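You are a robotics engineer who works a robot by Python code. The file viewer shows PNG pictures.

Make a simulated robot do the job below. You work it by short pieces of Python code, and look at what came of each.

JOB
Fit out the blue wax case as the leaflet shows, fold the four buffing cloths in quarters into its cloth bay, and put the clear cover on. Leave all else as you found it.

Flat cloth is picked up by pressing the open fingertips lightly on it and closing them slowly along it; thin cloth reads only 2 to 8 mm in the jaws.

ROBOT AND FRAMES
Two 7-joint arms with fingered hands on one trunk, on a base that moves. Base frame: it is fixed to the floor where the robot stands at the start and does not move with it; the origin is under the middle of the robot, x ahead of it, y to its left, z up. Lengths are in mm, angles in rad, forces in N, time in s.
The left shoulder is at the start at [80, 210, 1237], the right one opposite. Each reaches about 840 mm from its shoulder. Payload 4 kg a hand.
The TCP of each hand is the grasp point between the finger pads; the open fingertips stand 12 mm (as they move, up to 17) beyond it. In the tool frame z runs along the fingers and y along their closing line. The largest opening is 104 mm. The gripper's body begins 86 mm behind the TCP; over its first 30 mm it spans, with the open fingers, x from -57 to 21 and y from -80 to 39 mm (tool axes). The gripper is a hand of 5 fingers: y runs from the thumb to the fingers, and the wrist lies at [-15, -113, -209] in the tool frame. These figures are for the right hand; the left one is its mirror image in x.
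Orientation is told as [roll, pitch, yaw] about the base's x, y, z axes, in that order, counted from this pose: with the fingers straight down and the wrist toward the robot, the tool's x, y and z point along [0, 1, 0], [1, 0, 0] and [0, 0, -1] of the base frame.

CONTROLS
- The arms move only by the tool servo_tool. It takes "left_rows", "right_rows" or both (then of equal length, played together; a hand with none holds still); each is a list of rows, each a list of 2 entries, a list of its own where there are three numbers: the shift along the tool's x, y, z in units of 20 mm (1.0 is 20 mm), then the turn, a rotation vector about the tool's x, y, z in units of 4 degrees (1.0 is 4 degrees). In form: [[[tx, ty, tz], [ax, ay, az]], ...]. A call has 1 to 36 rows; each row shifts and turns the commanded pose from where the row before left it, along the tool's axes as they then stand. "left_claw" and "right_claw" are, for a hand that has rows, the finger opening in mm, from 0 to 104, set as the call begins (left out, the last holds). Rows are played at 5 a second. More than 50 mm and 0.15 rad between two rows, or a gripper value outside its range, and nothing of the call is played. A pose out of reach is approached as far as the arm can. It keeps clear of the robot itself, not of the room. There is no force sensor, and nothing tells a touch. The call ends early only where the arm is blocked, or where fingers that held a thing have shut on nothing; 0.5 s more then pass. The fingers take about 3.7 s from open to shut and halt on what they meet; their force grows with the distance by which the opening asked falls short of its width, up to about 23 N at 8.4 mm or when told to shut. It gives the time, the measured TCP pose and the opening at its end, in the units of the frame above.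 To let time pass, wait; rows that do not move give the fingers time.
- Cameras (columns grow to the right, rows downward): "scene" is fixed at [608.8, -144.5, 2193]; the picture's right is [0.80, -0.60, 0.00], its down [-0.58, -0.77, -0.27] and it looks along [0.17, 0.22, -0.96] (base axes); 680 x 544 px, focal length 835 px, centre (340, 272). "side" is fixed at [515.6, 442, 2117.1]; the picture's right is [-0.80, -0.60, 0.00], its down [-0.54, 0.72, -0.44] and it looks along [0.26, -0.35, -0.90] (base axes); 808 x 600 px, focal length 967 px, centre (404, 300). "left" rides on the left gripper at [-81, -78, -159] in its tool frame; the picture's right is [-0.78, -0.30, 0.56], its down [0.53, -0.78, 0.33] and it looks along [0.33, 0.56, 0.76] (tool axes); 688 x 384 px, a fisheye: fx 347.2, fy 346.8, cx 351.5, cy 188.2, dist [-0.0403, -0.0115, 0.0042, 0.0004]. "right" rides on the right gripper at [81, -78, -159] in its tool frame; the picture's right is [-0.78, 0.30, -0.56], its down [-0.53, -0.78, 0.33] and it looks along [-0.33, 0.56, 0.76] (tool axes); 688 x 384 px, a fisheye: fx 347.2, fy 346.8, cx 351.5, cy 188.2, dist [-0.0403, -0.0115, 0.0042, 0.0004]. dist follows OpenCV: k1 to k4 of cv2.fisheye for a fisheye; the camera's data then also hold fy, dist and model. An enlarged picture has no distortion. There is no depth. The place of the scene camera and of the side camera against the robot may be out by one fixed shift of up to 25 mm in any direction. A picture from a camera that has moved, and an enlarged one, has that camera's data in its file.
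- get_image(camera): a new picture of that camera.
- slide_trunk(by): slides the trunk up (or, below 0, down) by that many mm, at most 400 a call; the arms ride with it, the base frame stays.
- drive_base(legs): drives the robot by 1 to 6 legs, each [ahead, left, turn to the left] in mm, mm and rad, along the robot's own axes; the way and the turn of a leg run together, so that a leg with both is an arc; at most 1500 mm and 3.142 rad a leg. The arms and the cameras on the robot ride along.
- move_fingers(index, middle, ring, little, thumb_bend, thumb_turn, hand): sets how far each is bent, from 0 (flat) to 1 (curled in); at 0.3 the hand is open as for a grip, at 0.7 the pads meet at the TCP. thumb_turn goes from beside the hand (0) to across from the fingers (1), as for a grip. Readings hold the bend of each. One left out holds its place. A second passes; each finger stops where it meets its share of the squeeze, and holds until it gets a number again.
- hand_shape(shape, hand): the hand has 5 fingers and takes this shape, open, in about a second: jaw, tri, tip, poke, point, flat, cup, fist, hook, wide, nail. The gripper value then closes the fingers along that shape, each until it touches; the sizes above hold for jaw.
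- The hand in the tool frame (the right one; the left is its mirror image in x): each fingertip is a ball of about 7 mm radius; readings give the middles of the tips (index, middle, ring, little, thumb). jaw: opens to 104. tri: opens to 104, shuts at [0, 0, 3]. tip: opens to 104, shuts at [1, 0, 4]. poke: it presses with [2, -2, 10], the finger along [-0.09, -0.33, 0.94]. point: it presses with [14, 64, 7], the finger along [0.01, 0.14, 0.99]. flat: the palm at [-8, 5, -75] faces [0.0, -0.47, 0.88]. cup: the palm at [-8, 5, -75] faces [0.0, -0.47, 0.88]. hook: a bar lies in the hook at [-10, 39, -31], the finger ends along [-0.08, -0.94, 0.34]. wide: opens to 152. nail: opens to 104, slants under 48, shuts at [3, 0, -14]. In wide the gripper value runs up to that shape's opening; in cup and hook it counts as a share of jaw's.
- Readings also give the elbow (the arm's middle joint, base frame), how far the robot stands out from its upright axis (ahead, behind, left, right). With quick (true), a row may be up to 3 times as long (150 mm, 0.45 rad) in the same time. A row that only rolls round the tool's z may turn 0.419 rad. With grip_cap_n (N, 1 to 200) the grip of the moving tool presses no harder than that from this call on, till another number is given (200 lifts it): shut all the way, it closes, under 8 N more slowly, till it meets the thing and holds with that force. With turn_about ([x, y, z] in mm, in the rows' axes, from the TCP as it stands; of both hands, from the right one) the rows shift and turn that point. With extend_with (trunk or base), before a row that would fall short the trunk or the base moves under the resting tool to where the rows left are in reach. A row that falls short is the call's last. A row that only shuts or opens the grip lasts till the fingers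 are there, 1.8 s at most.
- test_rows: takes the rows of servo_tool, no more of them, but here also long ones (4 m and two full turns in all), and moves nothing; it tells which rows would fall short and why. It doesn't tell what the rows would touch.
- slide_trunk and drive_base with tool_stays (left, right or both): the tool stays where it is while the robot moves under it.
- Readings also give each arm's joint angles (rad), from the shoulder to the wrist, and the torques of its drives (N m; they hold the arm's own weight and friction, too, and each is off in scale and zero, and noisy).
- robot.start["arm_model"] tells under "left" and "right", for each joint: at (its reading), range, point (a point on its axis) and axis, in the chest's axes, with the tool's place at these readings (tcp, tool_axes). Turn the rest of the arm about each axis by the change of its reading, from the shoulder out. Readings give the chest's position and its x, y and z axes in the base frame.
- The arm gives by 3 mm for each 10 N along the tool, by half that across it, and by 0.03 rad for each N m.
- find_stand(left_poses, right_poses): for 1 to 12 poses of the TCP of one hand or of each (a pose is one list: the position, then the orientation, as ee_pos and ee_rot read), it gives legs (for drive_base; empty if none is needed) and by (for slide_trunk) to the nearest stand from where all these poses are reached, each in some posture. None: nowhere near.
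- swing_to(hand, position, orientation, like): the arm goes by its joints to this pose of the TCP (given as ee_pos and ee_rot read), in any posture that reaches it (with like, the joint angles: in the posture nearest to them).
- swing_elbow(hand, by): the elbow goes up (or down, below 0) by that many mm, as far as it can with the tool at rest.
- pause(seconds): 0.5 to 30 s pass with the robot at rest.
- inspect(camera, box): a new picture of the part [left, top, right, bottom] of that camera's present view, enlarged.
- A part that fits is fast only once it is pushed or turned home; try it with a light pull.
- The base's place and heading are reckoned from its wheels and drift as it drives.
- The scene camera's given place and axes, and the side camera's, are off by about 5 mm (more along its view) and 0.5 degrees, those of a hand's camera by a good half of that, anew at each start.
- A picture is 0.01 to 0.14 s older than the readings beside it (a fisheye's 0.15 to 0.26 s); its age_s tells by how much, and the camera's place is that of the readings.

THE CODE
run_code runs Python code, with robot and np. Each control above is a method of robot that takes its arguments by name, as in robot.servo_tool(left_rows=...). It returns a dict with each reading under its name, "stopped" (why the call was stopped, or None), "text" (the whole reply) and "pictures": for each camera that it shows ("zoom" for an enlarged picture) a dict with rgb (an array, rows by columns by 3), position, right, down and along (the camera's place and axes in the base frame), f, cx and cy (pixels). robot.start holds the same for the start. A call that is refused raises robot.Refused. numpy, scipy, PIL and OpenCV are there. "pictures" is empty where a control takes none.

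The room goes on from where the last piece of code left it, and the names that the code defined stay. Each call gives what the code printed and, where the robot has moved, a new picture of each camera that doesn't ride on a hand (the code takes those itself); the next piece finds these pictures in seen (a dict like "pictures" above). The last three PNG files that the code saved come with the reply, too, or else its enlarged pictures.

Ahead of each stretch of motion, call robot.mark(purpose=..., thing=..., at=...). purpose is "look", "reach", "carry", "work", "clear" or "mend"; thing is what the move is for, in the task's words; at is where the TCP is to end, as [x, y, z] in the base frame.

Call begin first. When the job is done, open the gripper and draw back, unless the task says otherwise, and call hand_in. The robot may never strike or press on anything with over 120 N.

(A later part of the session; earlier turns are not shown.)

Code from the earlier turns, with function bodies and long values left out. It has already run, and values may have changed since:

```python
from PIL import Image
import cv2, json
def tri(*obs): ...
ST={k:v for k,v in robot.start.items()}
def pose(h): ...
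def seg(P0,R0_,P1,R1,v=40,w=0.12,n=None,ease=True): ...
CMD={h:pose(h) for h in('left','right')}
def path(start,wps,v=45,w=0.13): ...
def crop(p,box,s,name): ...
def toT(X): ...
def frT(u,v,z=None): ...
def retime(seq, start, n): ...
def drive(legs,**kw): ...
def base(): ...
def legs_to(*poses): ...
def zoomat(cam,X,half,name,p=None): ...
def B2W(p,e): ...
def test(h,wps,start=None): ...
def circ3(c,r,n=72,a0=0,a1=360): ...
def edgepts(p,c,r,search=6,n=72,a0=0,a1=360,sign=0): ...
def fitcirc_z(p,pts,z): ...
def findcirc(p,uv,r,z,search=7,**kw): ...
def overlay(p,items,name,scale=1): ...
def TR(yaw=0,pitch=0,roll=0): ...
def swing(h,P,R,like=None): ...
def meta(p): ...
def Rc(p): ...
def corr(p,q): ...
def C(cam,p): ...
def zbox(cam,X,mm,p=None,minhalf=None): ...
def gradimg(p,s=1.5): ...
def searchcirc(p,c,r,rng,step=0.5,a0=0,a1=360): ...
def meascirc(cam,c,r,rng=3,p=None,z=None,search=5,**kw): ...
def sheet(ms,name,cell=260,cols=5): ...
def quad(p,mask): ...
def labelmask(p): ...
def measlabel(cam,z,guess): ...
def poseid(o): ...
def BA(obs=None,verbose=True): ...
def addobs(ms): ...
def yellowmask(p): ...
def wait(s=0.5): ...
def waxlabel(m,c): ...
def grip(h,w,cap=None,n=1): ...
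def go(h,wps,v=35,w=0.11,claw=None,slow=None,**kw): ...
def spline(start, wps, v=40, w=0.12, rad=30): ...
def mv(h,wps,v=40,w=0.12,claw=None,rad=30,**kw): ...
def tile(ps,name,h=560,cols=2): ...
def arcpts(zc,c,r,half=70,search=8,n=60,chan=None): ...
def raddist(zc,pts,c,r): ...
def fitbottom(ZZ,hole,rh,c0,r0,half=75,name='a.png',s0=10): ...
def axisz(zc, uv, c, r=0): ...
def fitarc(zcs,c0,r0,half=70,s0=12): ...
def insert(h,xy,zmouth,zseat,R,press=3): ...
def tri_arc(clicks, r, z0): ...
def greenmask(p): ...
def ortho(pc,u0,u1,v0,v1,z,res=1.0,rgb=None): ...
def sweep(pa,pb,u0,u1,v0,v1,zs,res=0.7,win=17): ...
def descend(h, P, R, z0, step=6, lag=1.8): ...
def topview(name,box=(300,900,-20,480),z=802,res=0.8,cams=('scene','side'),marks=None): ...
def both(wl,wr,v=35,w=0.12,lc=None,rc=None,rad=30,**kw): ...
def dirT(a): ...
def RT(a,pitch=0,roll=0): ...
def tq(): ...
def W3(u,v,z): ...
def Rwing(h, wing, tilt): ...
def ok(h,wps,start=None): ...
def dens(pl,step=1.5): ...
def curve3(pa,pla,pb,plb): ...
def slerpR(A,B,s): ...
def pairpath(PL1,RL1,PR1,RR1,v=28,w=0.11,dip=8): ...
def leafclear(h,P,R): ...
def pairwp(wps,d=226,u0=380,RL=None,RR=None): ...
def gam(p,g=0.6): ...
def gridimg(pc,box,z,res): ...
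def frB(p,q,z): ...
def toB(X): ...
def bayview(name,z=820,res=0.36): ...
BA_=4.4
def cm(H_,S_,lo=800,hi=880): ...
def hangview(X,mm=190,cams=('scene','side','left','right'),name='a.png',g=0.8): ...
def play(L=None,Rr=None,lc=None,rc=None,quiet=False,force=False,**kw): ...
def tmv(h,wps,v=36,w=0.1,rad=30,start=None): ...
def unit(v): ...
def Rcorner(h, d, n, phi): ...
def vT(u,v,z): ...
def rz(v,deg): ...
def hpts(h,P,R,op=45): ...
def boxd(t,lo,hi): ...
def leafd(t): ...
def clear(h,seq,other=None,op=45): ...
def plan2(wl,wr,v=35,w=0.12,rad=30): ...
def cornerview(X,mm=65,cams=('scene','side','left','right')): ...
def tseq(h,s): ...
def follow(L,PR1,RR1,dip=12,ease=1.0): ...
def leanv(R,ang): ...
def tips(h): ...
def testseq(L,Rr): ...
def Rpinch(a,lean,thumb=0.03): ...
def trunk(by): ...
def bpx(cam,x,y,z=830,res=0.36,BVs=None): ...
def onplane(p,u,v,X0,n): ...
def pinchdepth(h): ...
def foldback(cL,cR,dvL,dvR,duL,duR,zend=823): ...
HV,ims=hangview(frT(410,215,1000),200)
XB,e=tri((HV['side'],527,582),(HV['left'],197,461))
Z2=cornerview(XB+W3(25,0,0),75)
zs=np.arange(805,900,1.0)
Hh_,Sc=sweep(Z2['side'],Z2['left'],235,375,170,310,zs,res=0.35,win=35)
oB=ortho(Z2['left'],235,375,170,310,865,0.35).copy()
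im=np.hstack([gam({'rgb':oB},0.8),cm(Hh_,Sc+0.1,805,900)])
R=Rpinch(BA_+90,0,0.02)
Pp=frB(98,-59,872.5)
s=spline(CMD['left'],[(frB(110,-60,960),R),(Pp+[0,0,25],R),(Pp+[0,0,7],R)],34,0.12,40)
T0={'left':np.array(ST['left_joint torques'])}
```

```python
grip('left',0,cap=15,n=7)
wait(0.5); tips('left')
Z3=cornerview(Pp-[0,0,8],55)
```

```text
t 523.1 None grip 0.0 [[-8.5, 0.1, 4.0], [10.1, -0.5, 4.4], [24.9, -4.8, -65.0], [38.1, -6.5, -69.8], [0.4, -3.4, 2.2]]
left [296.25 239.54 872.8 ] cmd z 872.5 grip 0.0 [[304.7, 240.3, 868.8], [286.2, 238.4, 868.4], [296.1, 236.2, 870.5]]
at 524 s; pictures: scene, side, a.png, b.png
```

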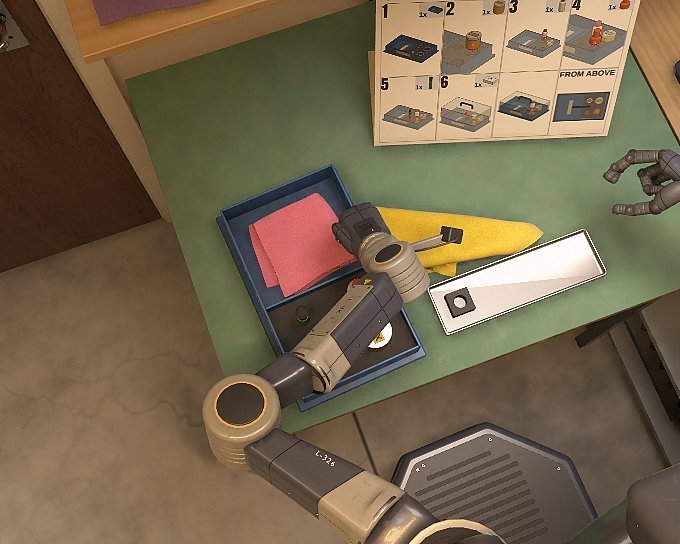

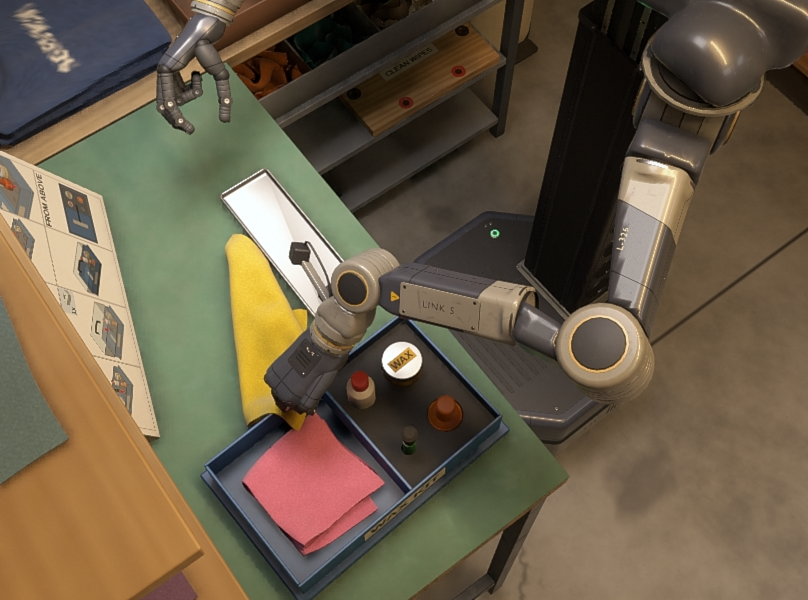

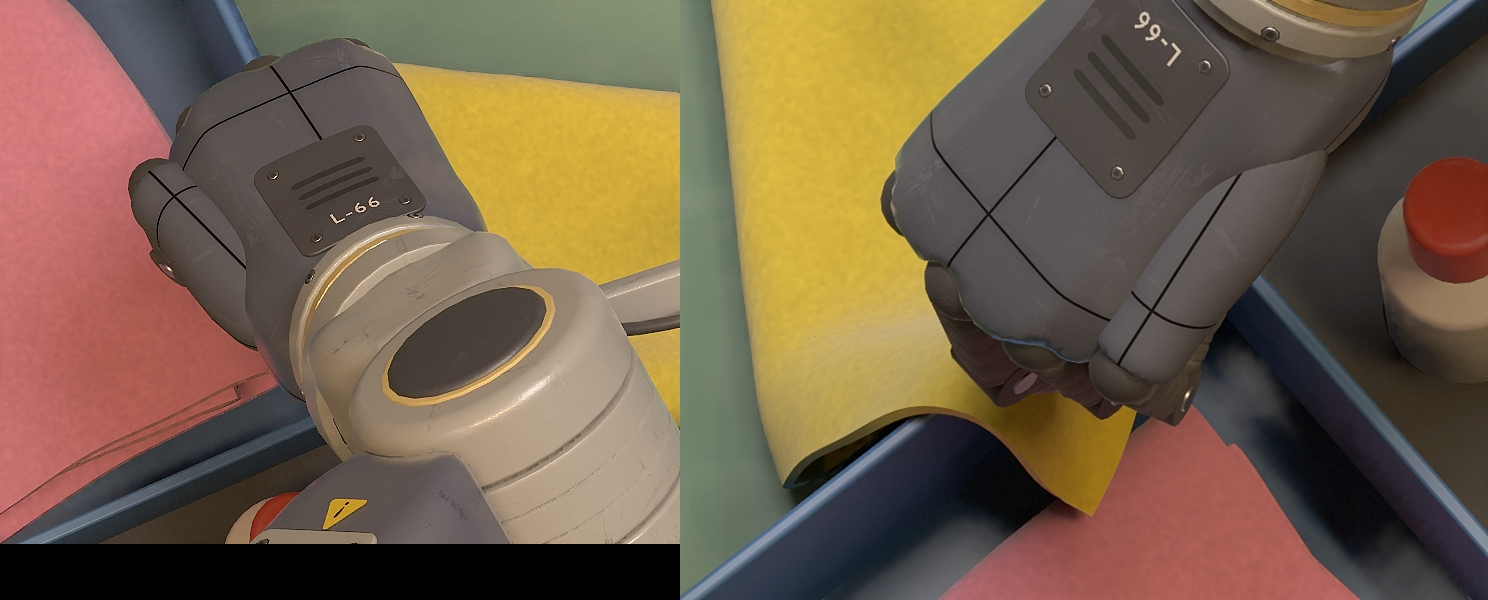

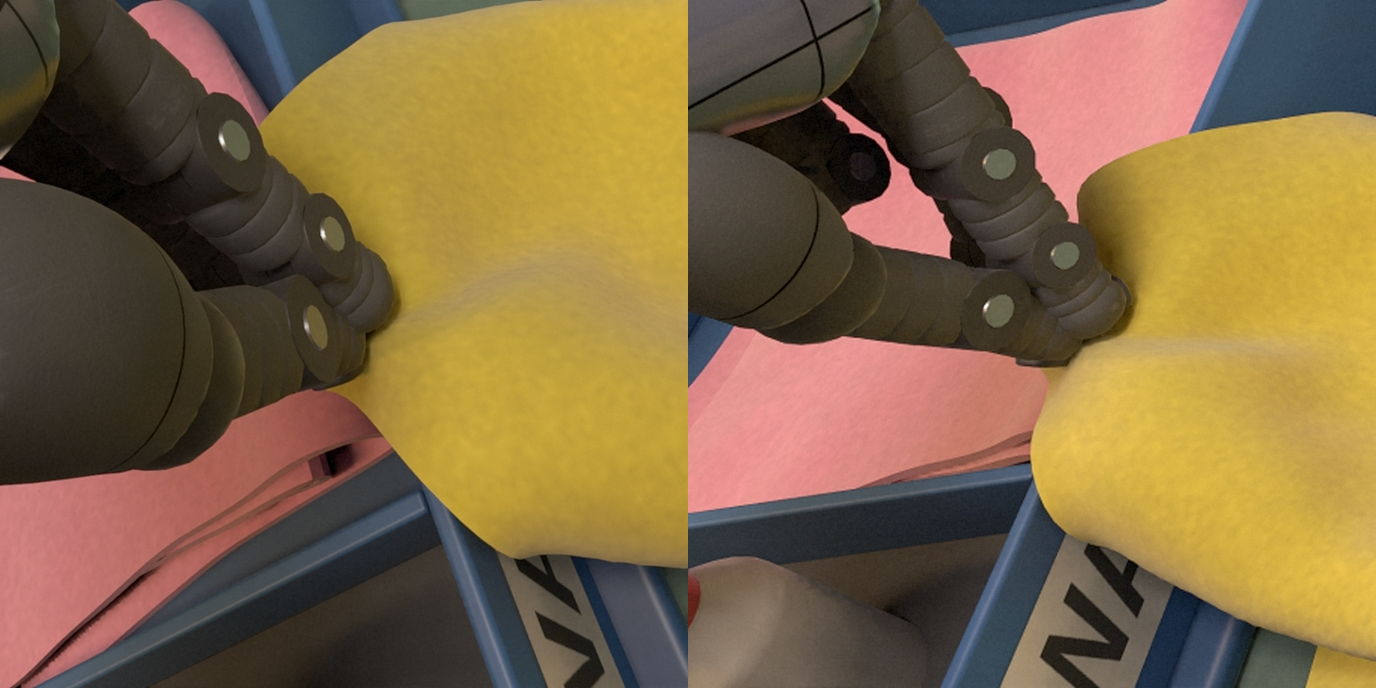

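```python
Z2=cornerview(frT(570,180,815),55)
zs=np.arange(800,860,1.0)
Hh_,Sc=sweep(Z2['scene'],Z2['side'],500,620,135,235,zs,res=0.3,win=41)
oB=ortho(Z2['scene'],500,620,135,235,812,0.3).copy()
im=np.hstack([gam({'rgb':oB},0.8),cm(Hh_,Sc+0.1,800,860)]); Image.fromarray(cv2.resize(im,None,fx=1.7,fy=1.7)).save('c.png')
for v in(205,195,185,175,165,155):
    print(v,[(int(np.median(Hh_[int((235-v)/0.3)-6:int((235-v)/0.3)+6,int((u-500)/0.3)-6:int((u-500)/0.3)+6])),round(float(Sc[int((235-v)/0.3),int((u-500)/0.3)]),1)) for u in(520,535,550,565,580,592)])
```

```text
205 [(830, 0.8), (819, 0.6), (819, 0.8), (818, 0.7), (833, 0.2), (801, 0.3)]
195 [(831, 0.9), (832, 0.8), (820, 0.3), (817, 0.8), (810, 0.6), (808, 0.7)]
185 [(832, 0.9), (832, 0.9), (831, 0.8), (827, 0.6), (831, 0.5), (808, 0.9)]
175 [(832, 0.9), (831, 0.9), (830, 0.8), (827, 0.6), (828, 0.6), (814, 0.9)]
165 [(831, 0.7), (829, 0.6), (828, 0.6), (826, 0.6), (819, 0.5), (814, 0.5)]
155 [(815, 0.9), (813, 0.6), (814, 0.7), (819, 0.6), (821, 0.3), (816, 0.3)]
at 524 s; pictures: a.png, b.png, c.png
```

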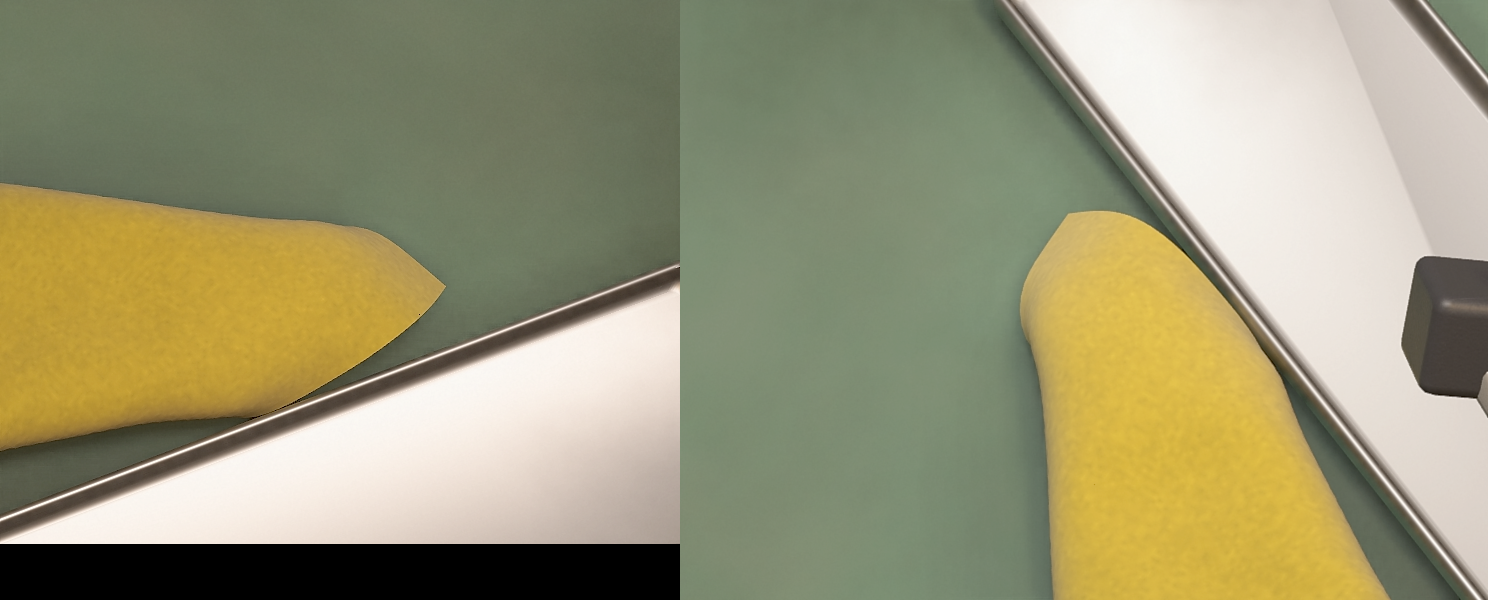

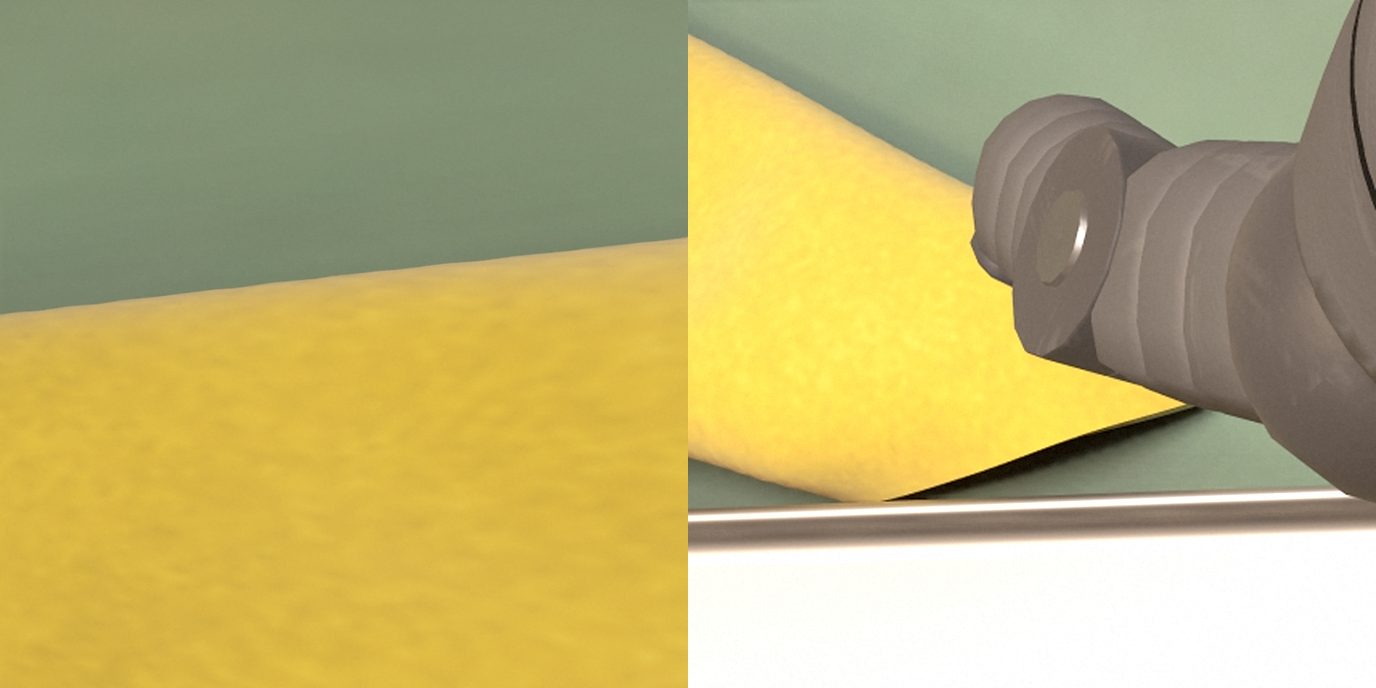

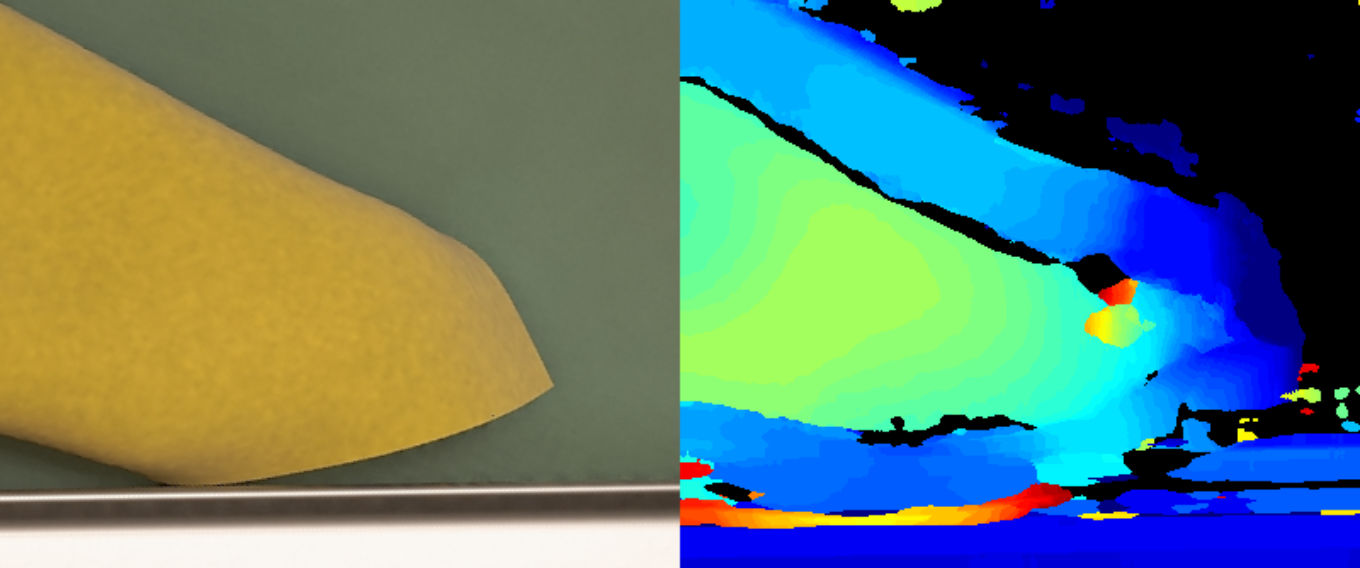

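```python
R=RT(70); Pp=frT(553,184,818.5); (PL,RLc)=CMD['left']
robot.mark(purpose='mend',thing='yellow buffing cloth: take it by the other end',at=Pp.tolist())
play([(PL+[0,0,z],RLc) for z in(2,6,12)],None,lc=30,quiet=True)
L,Rr=plan2([(PL+[0,0,70],RLc),(frT(310,170,1030),Rwing('left',200,30))],[(frT(570,175,900),R),(Pp+[0,0,35],R),(Pp+[0,0,14],R)],v=26,w=0.12,rad=30)
r=play(L,Rr,rc=36); assert not r['stopped']
play(None,seg(*CMD['right'],Pp,R,n=3))
wait(0.5); tips('right')
a_=zbox('right',Pp,55)
Image.fromarray(gam(a_,0.8)).save('b.png')
```

```text
11 rows True L {'table': 80, 'tray': 107, 'case': 21, 'parts': 11, 'hand': 97} R {'table': 17, 'tray': 0}
t 528.2 stopped: None
  left [ 875.6   92.8 1029.4] [-0.524, 0.005, 1.63] grip 29.7
  right [1113.1   36.7  832.8] [0.0, -0.003, 0.929] grip 35.1
t 529.3 stopped: None
  right [1112.8   36.6  818.3] [0.0, -0.002, 0.93] grip 35.1
right [551.3  184.76 818.6 ] cmd z 818.5 grip 35.1 [[552.8, 211.4, 814.5], [568.4, 205.2, 814.8], [541.8, 160.7, 815.6]]
at 530 s; pictures: scene, side, b.png
```

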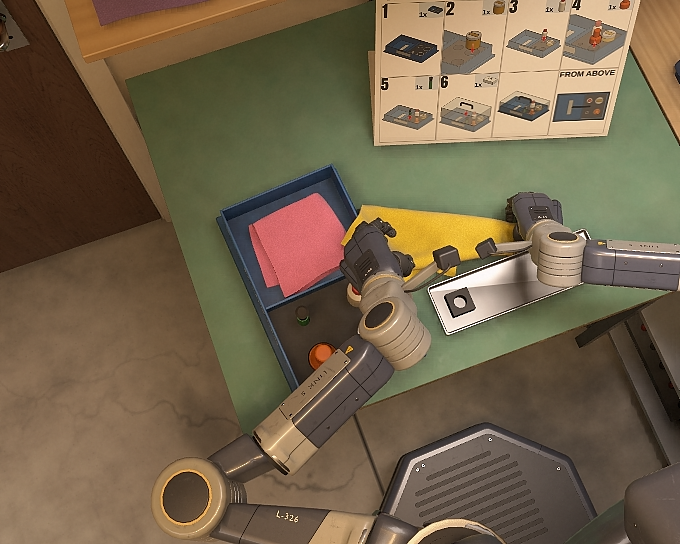

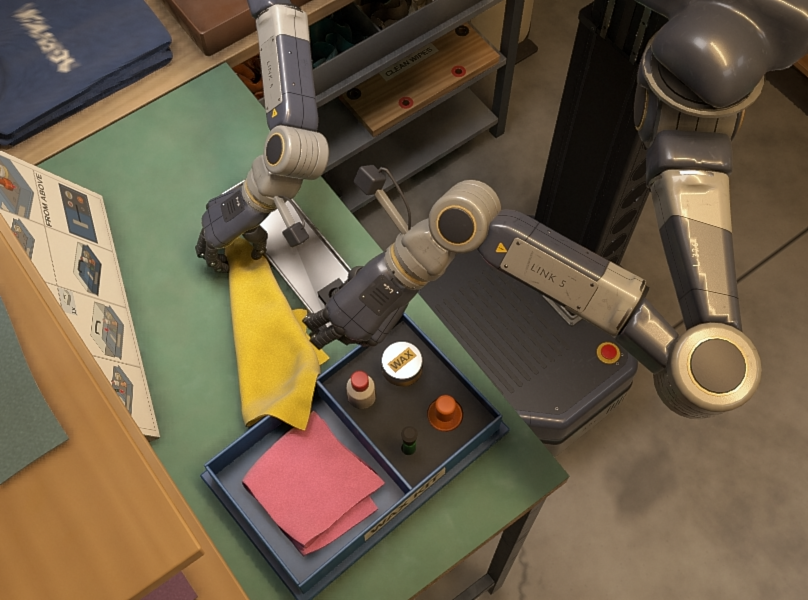

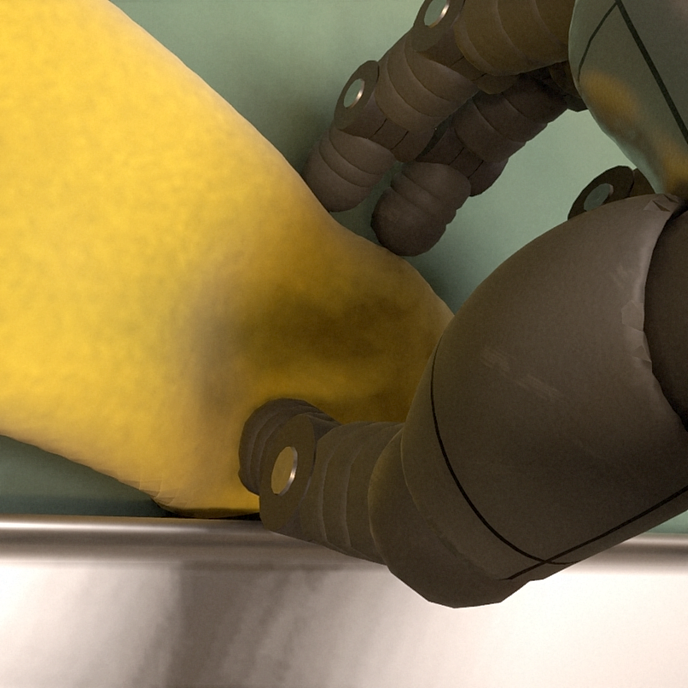

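```python
Pp=frT(553,185,815.3)
play(None,[(Pp+[0,0,1.5],R),(Pp,R)],quiet=True)
grip('right',0,cap=15,n=7)
wait(0.5); tips('right')
a_=zbox('right',Pp,55)
Image.fromarray(gam(a_,0.8)).save('b.png')
```

```text
t 534.7 None grip 0.0 [[10.0, 2.1, 4.7], [-12.2, 1.9, 3.7], [-24.8, -4.2, -65.5], [-36.5, -5.5, -72.0], [-0.8, -9.6, 3.4]]
right [552.05 185.4  815.6 ] cmd z 815.3 grip 0.0 [[543.4, 190.8, 810.9], [564.2, 183.0, 811.9], [549.5, 176.1, 812.2]]
at 535 s; pictures: scene, side, b.png
```

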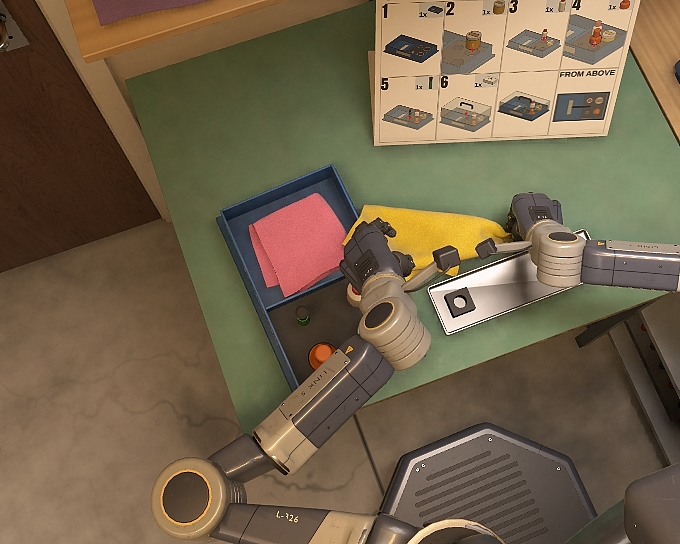

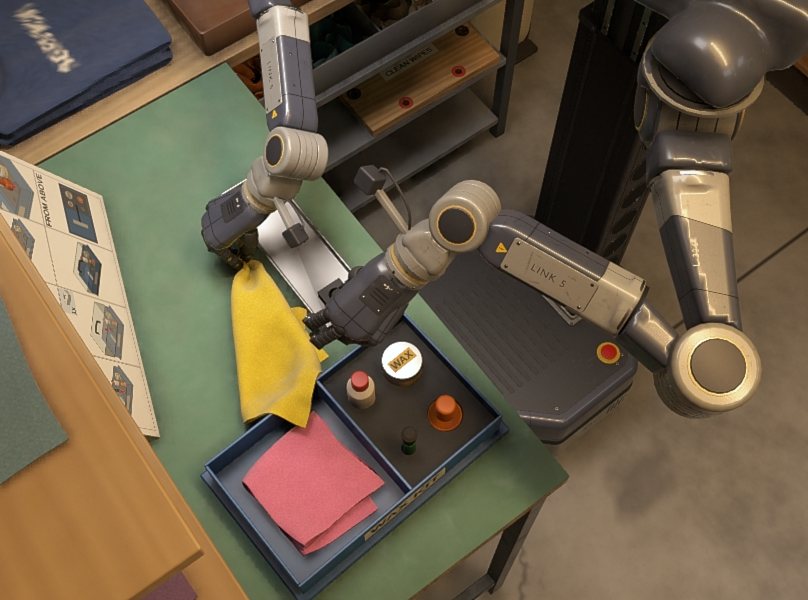

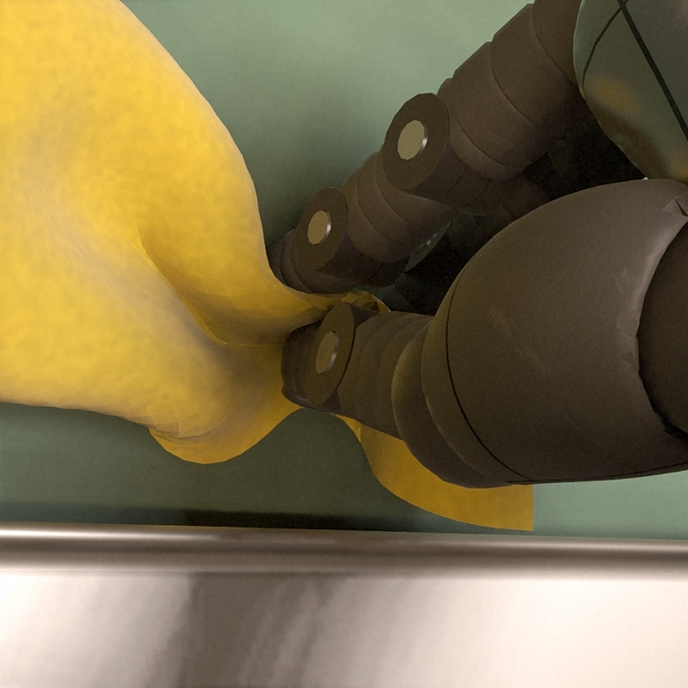

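```python
robot.mark(purpose='mend',thing='yellow buffing cloth: hang it by one corner again',at=frT(560,215,1195).tolist())
mv('right',[(frT(550,195,900),RT(70)),(frT(560,215,1195),RT(75))],v=32,rad=40)
wait(2.0)
HV,ims=hangview(frT(545,215,1010),200)
Image.fromarray(ims[0]).save('a.png');Image.fromarray(ims[1]).save('b.png');Image.fromarray(np.hstack(ims[2:])).save('c.png')
```

```text
t 538.3 stopped: None
  right [1129.4   65.5 1194.5] [0.0, 0.0, 1.019] grip 0.0
at 541 s; pictures: scene, side, a.png, b.png, c.png
```

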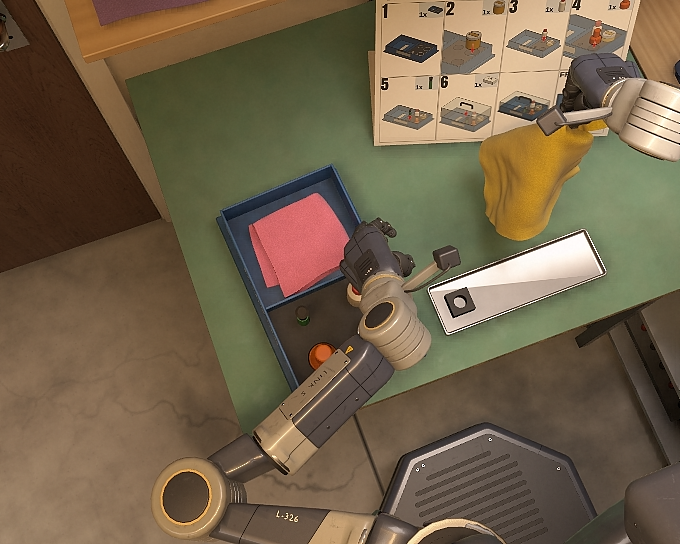

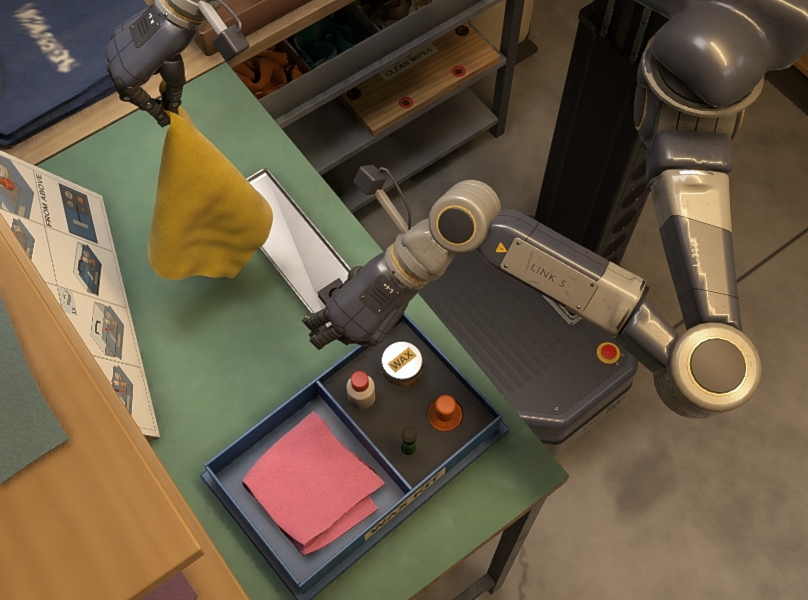

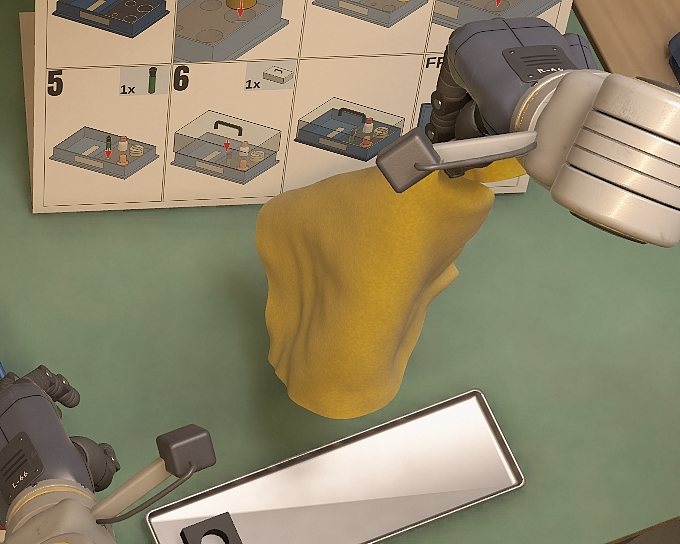

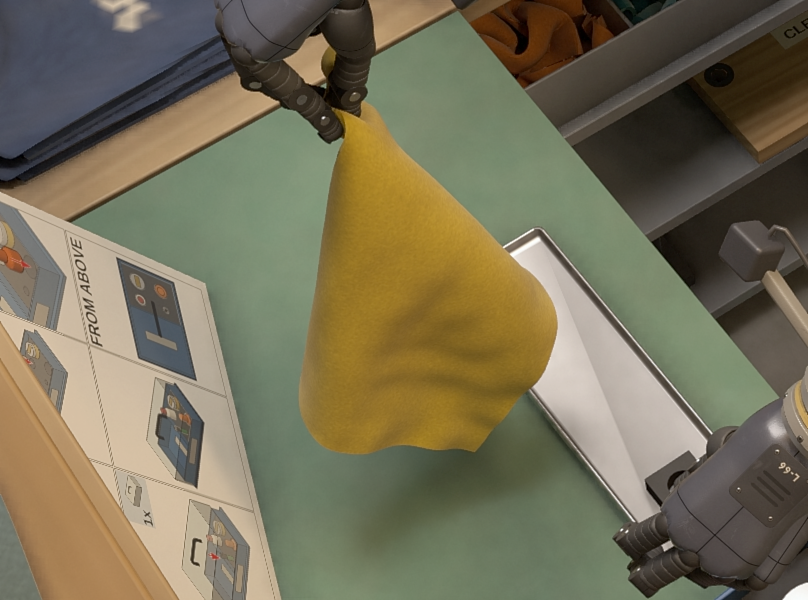

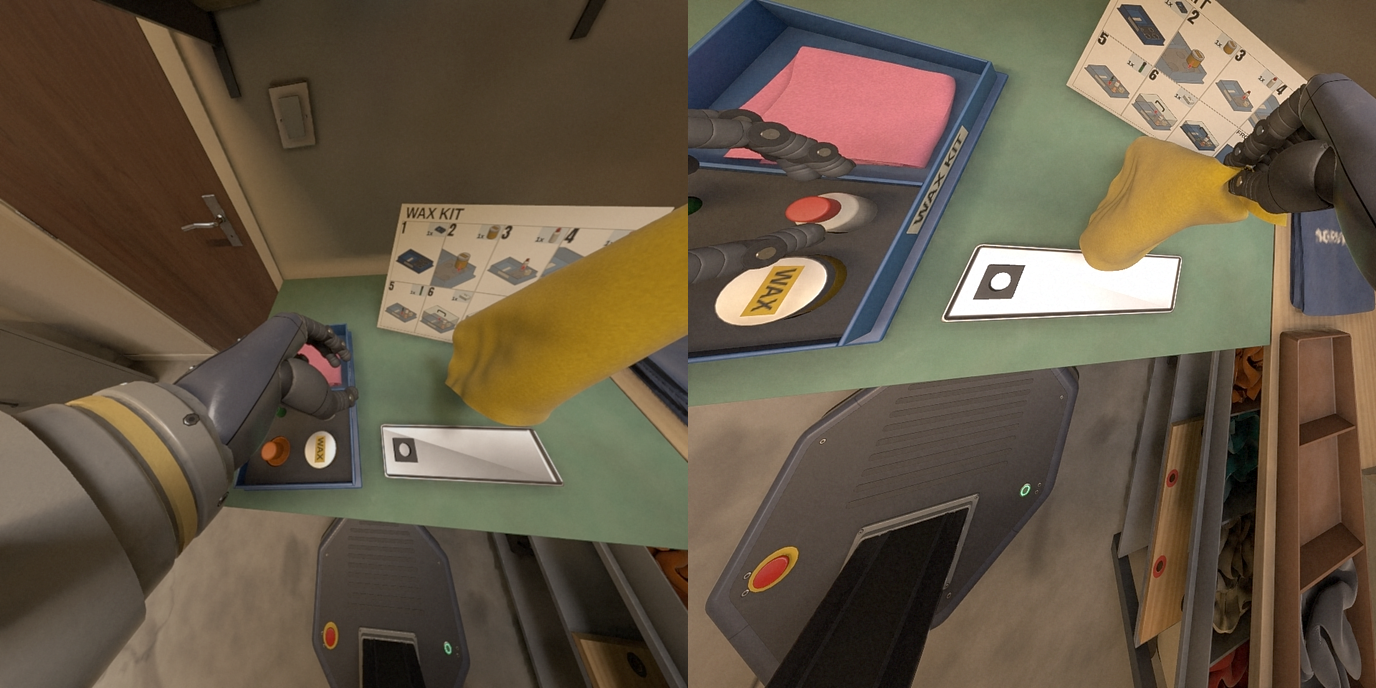

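```python
import inspect as I
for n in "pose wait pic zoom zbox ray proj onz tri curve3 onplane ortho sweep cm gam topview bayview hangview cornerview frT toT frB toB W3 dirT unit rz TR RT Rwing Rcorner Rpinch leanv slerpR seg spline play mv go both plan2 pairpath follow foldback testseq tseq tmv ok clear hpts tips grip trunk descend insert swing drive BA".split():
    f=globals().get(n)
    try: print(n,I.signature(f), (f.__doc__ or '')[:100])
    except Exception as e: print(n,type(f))
print(toT(pose('right')[0]) if True else '')
```

```text
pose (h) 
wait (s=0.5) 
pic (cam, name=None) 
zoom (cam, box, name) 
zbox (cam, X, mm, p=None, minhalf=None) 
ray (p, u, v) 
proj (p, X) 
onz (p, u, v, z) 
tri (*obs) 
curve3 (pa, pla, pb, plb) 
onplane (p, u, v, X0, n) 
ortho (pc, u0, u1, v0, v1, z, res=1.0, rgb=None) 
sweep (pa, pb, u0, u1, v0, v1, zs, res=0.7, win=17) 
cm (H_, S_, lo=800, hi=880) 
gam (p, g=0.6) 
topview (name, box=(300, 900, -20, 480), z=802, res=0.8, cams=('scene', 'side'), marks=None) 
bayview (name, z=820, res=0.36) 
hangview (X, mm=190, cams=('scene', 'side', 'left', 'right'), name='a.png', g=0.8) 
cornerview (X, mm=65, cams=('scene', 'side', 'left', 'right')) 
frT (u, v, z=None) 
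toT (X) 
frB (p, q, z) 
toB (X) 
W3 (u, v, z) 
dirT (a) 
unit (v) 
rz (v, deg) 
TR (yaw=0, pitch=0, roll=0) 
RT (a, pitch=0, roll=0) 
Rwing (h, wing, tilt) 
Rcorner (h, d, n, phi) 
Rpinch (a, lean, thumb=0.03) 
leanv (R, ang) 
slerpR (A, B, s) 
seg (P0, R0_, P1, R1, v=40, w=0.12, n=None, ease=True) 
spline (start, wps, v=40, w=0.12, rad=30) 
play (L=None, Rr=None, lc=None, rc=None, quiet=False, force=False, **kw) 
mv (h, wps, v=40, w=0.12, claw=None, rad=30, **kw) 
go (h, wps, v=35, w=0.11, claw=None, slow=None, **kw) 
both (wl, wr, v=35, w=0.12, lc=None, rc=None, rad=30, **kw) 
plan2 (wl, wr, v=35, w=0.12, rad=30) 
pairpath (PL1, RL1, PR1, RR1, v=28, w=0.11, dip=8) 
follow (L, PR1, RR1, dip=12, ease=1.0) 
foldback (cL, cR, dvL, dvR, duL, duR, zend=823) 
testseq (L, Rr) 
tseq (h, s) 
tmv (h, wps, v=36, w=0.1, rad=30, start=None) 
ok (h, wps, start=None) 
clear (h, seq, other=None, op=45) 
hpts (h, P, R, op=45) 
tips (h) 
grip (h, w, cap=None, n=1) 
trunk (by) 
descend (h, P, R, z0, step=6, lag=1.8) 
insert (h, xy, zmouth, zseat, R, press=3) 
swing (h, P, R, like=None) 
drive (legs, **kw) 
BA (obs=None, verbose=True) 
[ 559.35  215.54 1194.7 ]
at 541 s; pictures: none, as the robot has not moved
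```

```python
HV,ims=hangview(frT(540,215,1040),230)
import dis
print([ (k,type(v)) for k,v in HV.items()] if isinstance(HV,dict) else type(HV))
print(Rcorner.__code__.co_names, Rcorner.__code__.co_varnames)
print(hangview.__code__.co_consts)
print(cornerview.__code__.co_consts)
```

```text
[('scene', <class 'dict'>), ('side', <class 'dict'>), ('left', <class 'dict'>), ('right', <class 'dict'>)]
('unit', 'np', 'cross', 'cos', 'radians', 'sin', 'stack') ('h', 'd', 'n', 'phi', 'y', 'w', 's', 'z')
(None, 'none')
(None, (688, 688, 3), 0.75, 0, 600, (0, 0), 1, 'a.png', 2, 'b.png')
at 542 s; pictures: 1644_zoom.png, 1646_zoom.png, 1648_zoom.png
```

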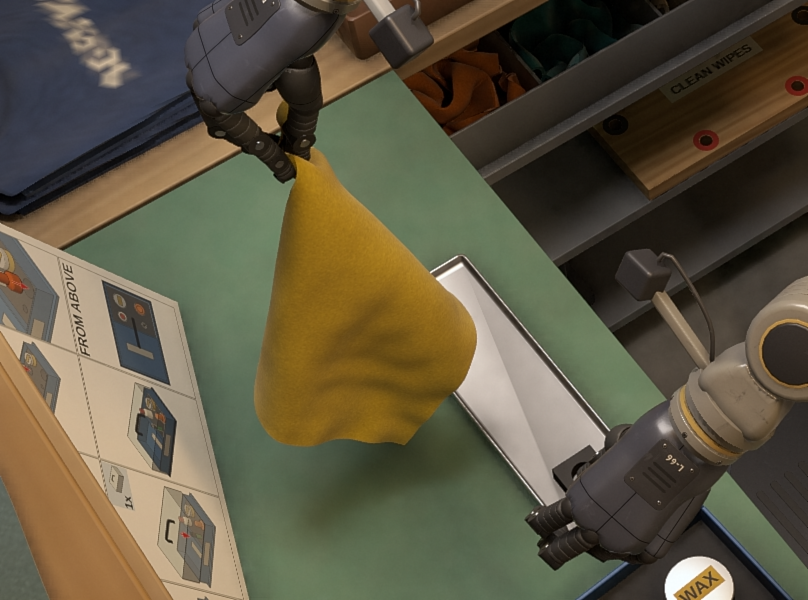

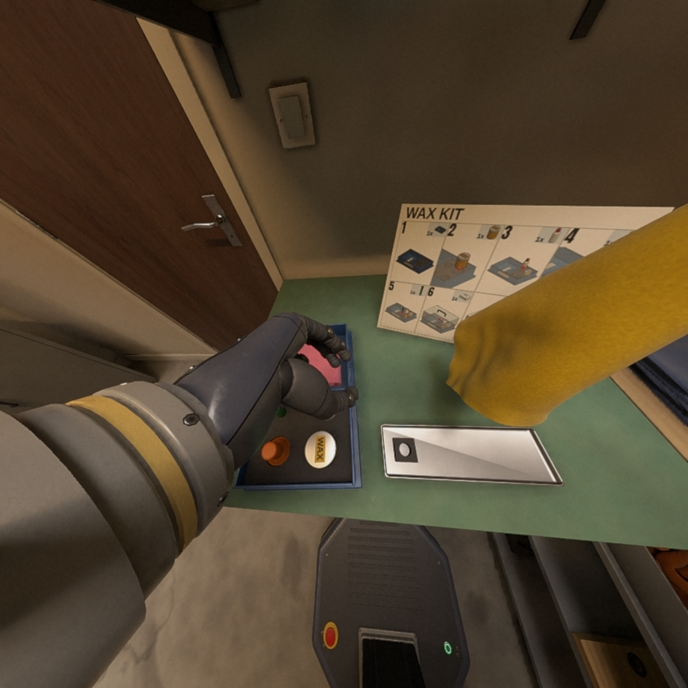

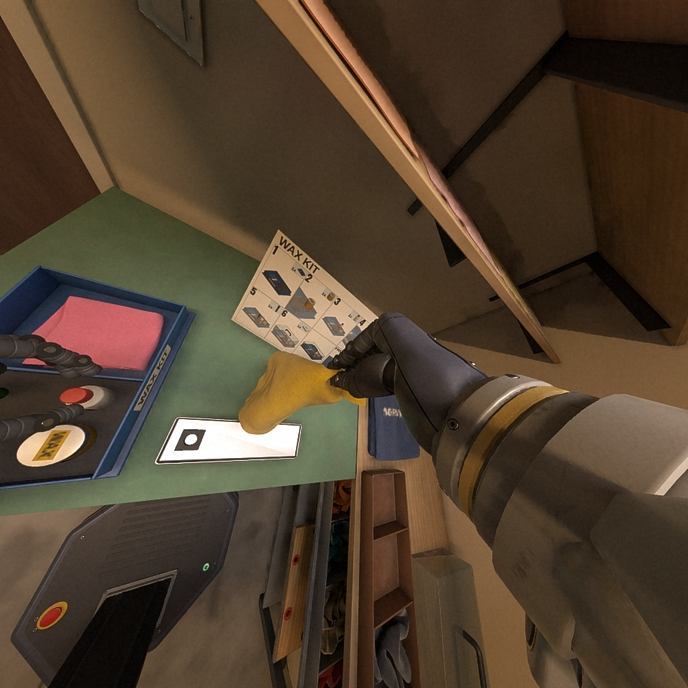

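```python
from PIL import Image
print(type(ims), [np.array(i).shape for i in ims])
Image.fromarray(gam(HV['scene'],0.8) if isinstance(gam(HV['scene'],0.8),np.ndarray) else HV['scene']['rgb']).save('a.png')
r=tri((HV['side'],404,444),(HV['left'],447,383))
print(r, toT(r[0]) if isinstance(r,tuple) else toT(r))
```

```text
<class 'list'> [(544, 680, 3), (600, 808, 3), (688, 688, 3), (688, 688, 3)]
(array([1074.93,   83.44,  870.88]), array([0.03, 0.03])) [501.8  217.96 870.88]
at 542 s; pictures: a.png
```

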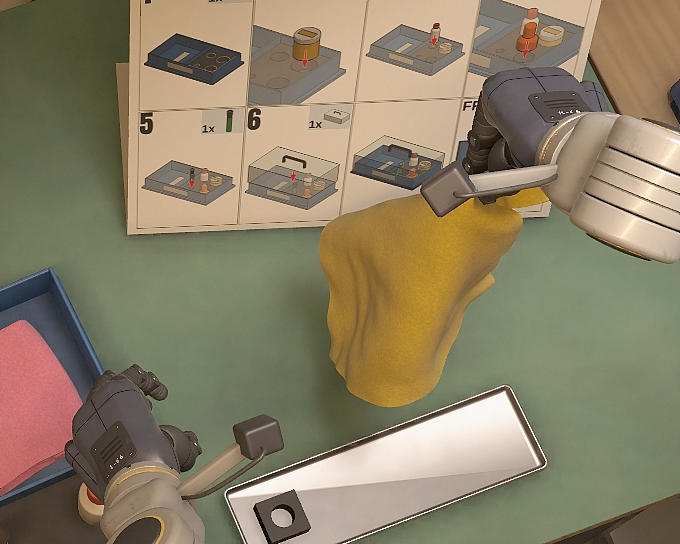

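```python
robot.mark(purpose="carry",thing="yellow buffing cloth",at=[float(x) for x in frT(555,235,1295)])
print(tmv('right',[(frT(555,235,1295),RT(150,-0.1))]))
r=mv('right',[(frT(555,235,1295),RT(150,-0.1))],v=25,w=0.11)
print(r['stopped'])
wait(2.0)
HV,ims=hangview(frT(540,200,1060),200)
Image.fromarray(ims[0]).save('a.png');Image.fromarray(ims[1]).save('b.png');Image.fromarray(ims[2]).save('c.png')
```

```text
ok
t 545.4 stopped: None
  right [1130.    85.2 1294.3] [0.003, -0.103, 2.328] grip 0.0
None
at 548 s; pictures: scene, side, a.png, b.png, c.png
```

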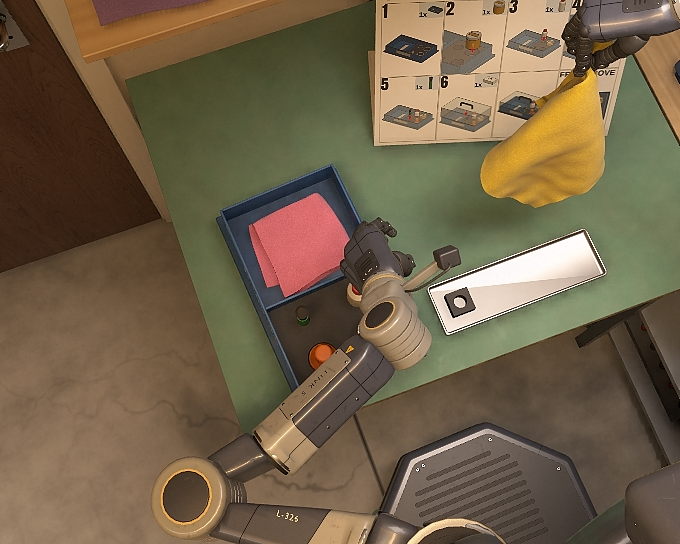

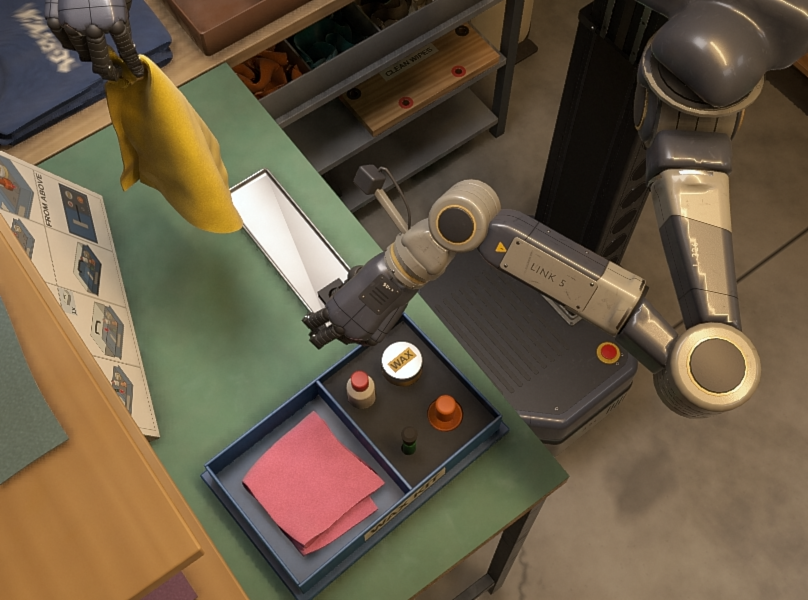

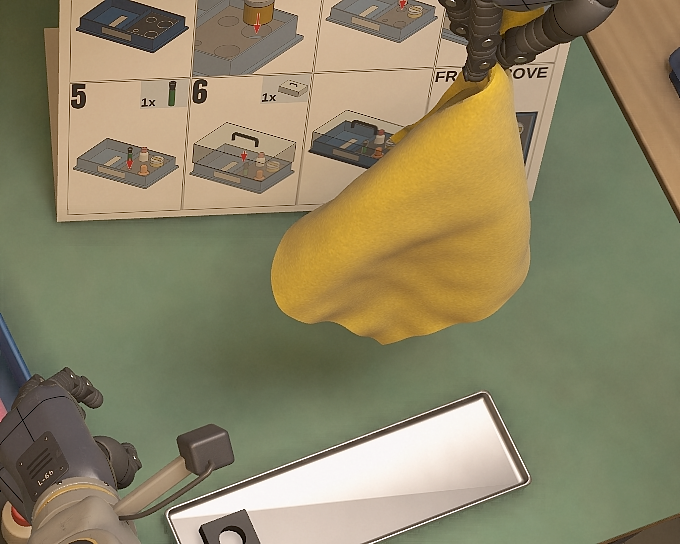

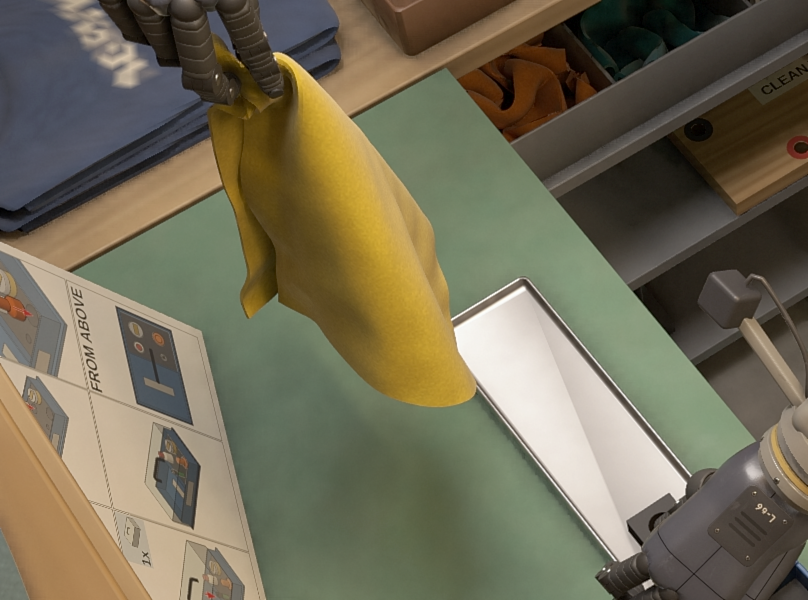

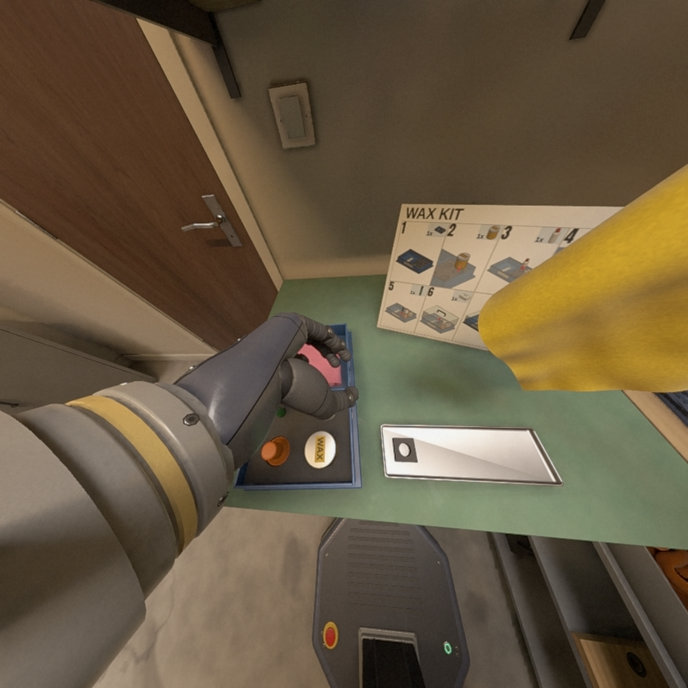

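```python
X,e=tri((HV['scene'],384,344),(HV['left'],523,390)); print(toT(X),e)
CV=cornerview(X,80)
print(type(CV), CV.keys() if isinstance(CV,dict) else len(CV))
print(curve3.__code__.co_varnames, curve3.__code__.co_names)
```

```text
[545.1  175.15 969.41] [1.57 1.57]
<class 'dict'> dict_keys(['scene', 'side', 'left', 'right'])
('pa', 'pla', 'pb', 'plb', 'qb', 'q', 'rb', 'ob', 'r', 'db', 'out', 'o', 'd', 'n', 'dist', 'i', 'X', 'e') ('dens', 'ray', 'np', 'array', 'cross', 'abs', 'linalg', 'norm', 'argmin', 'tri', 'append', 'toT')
at 548 s; pictures: a.png, b.png
```

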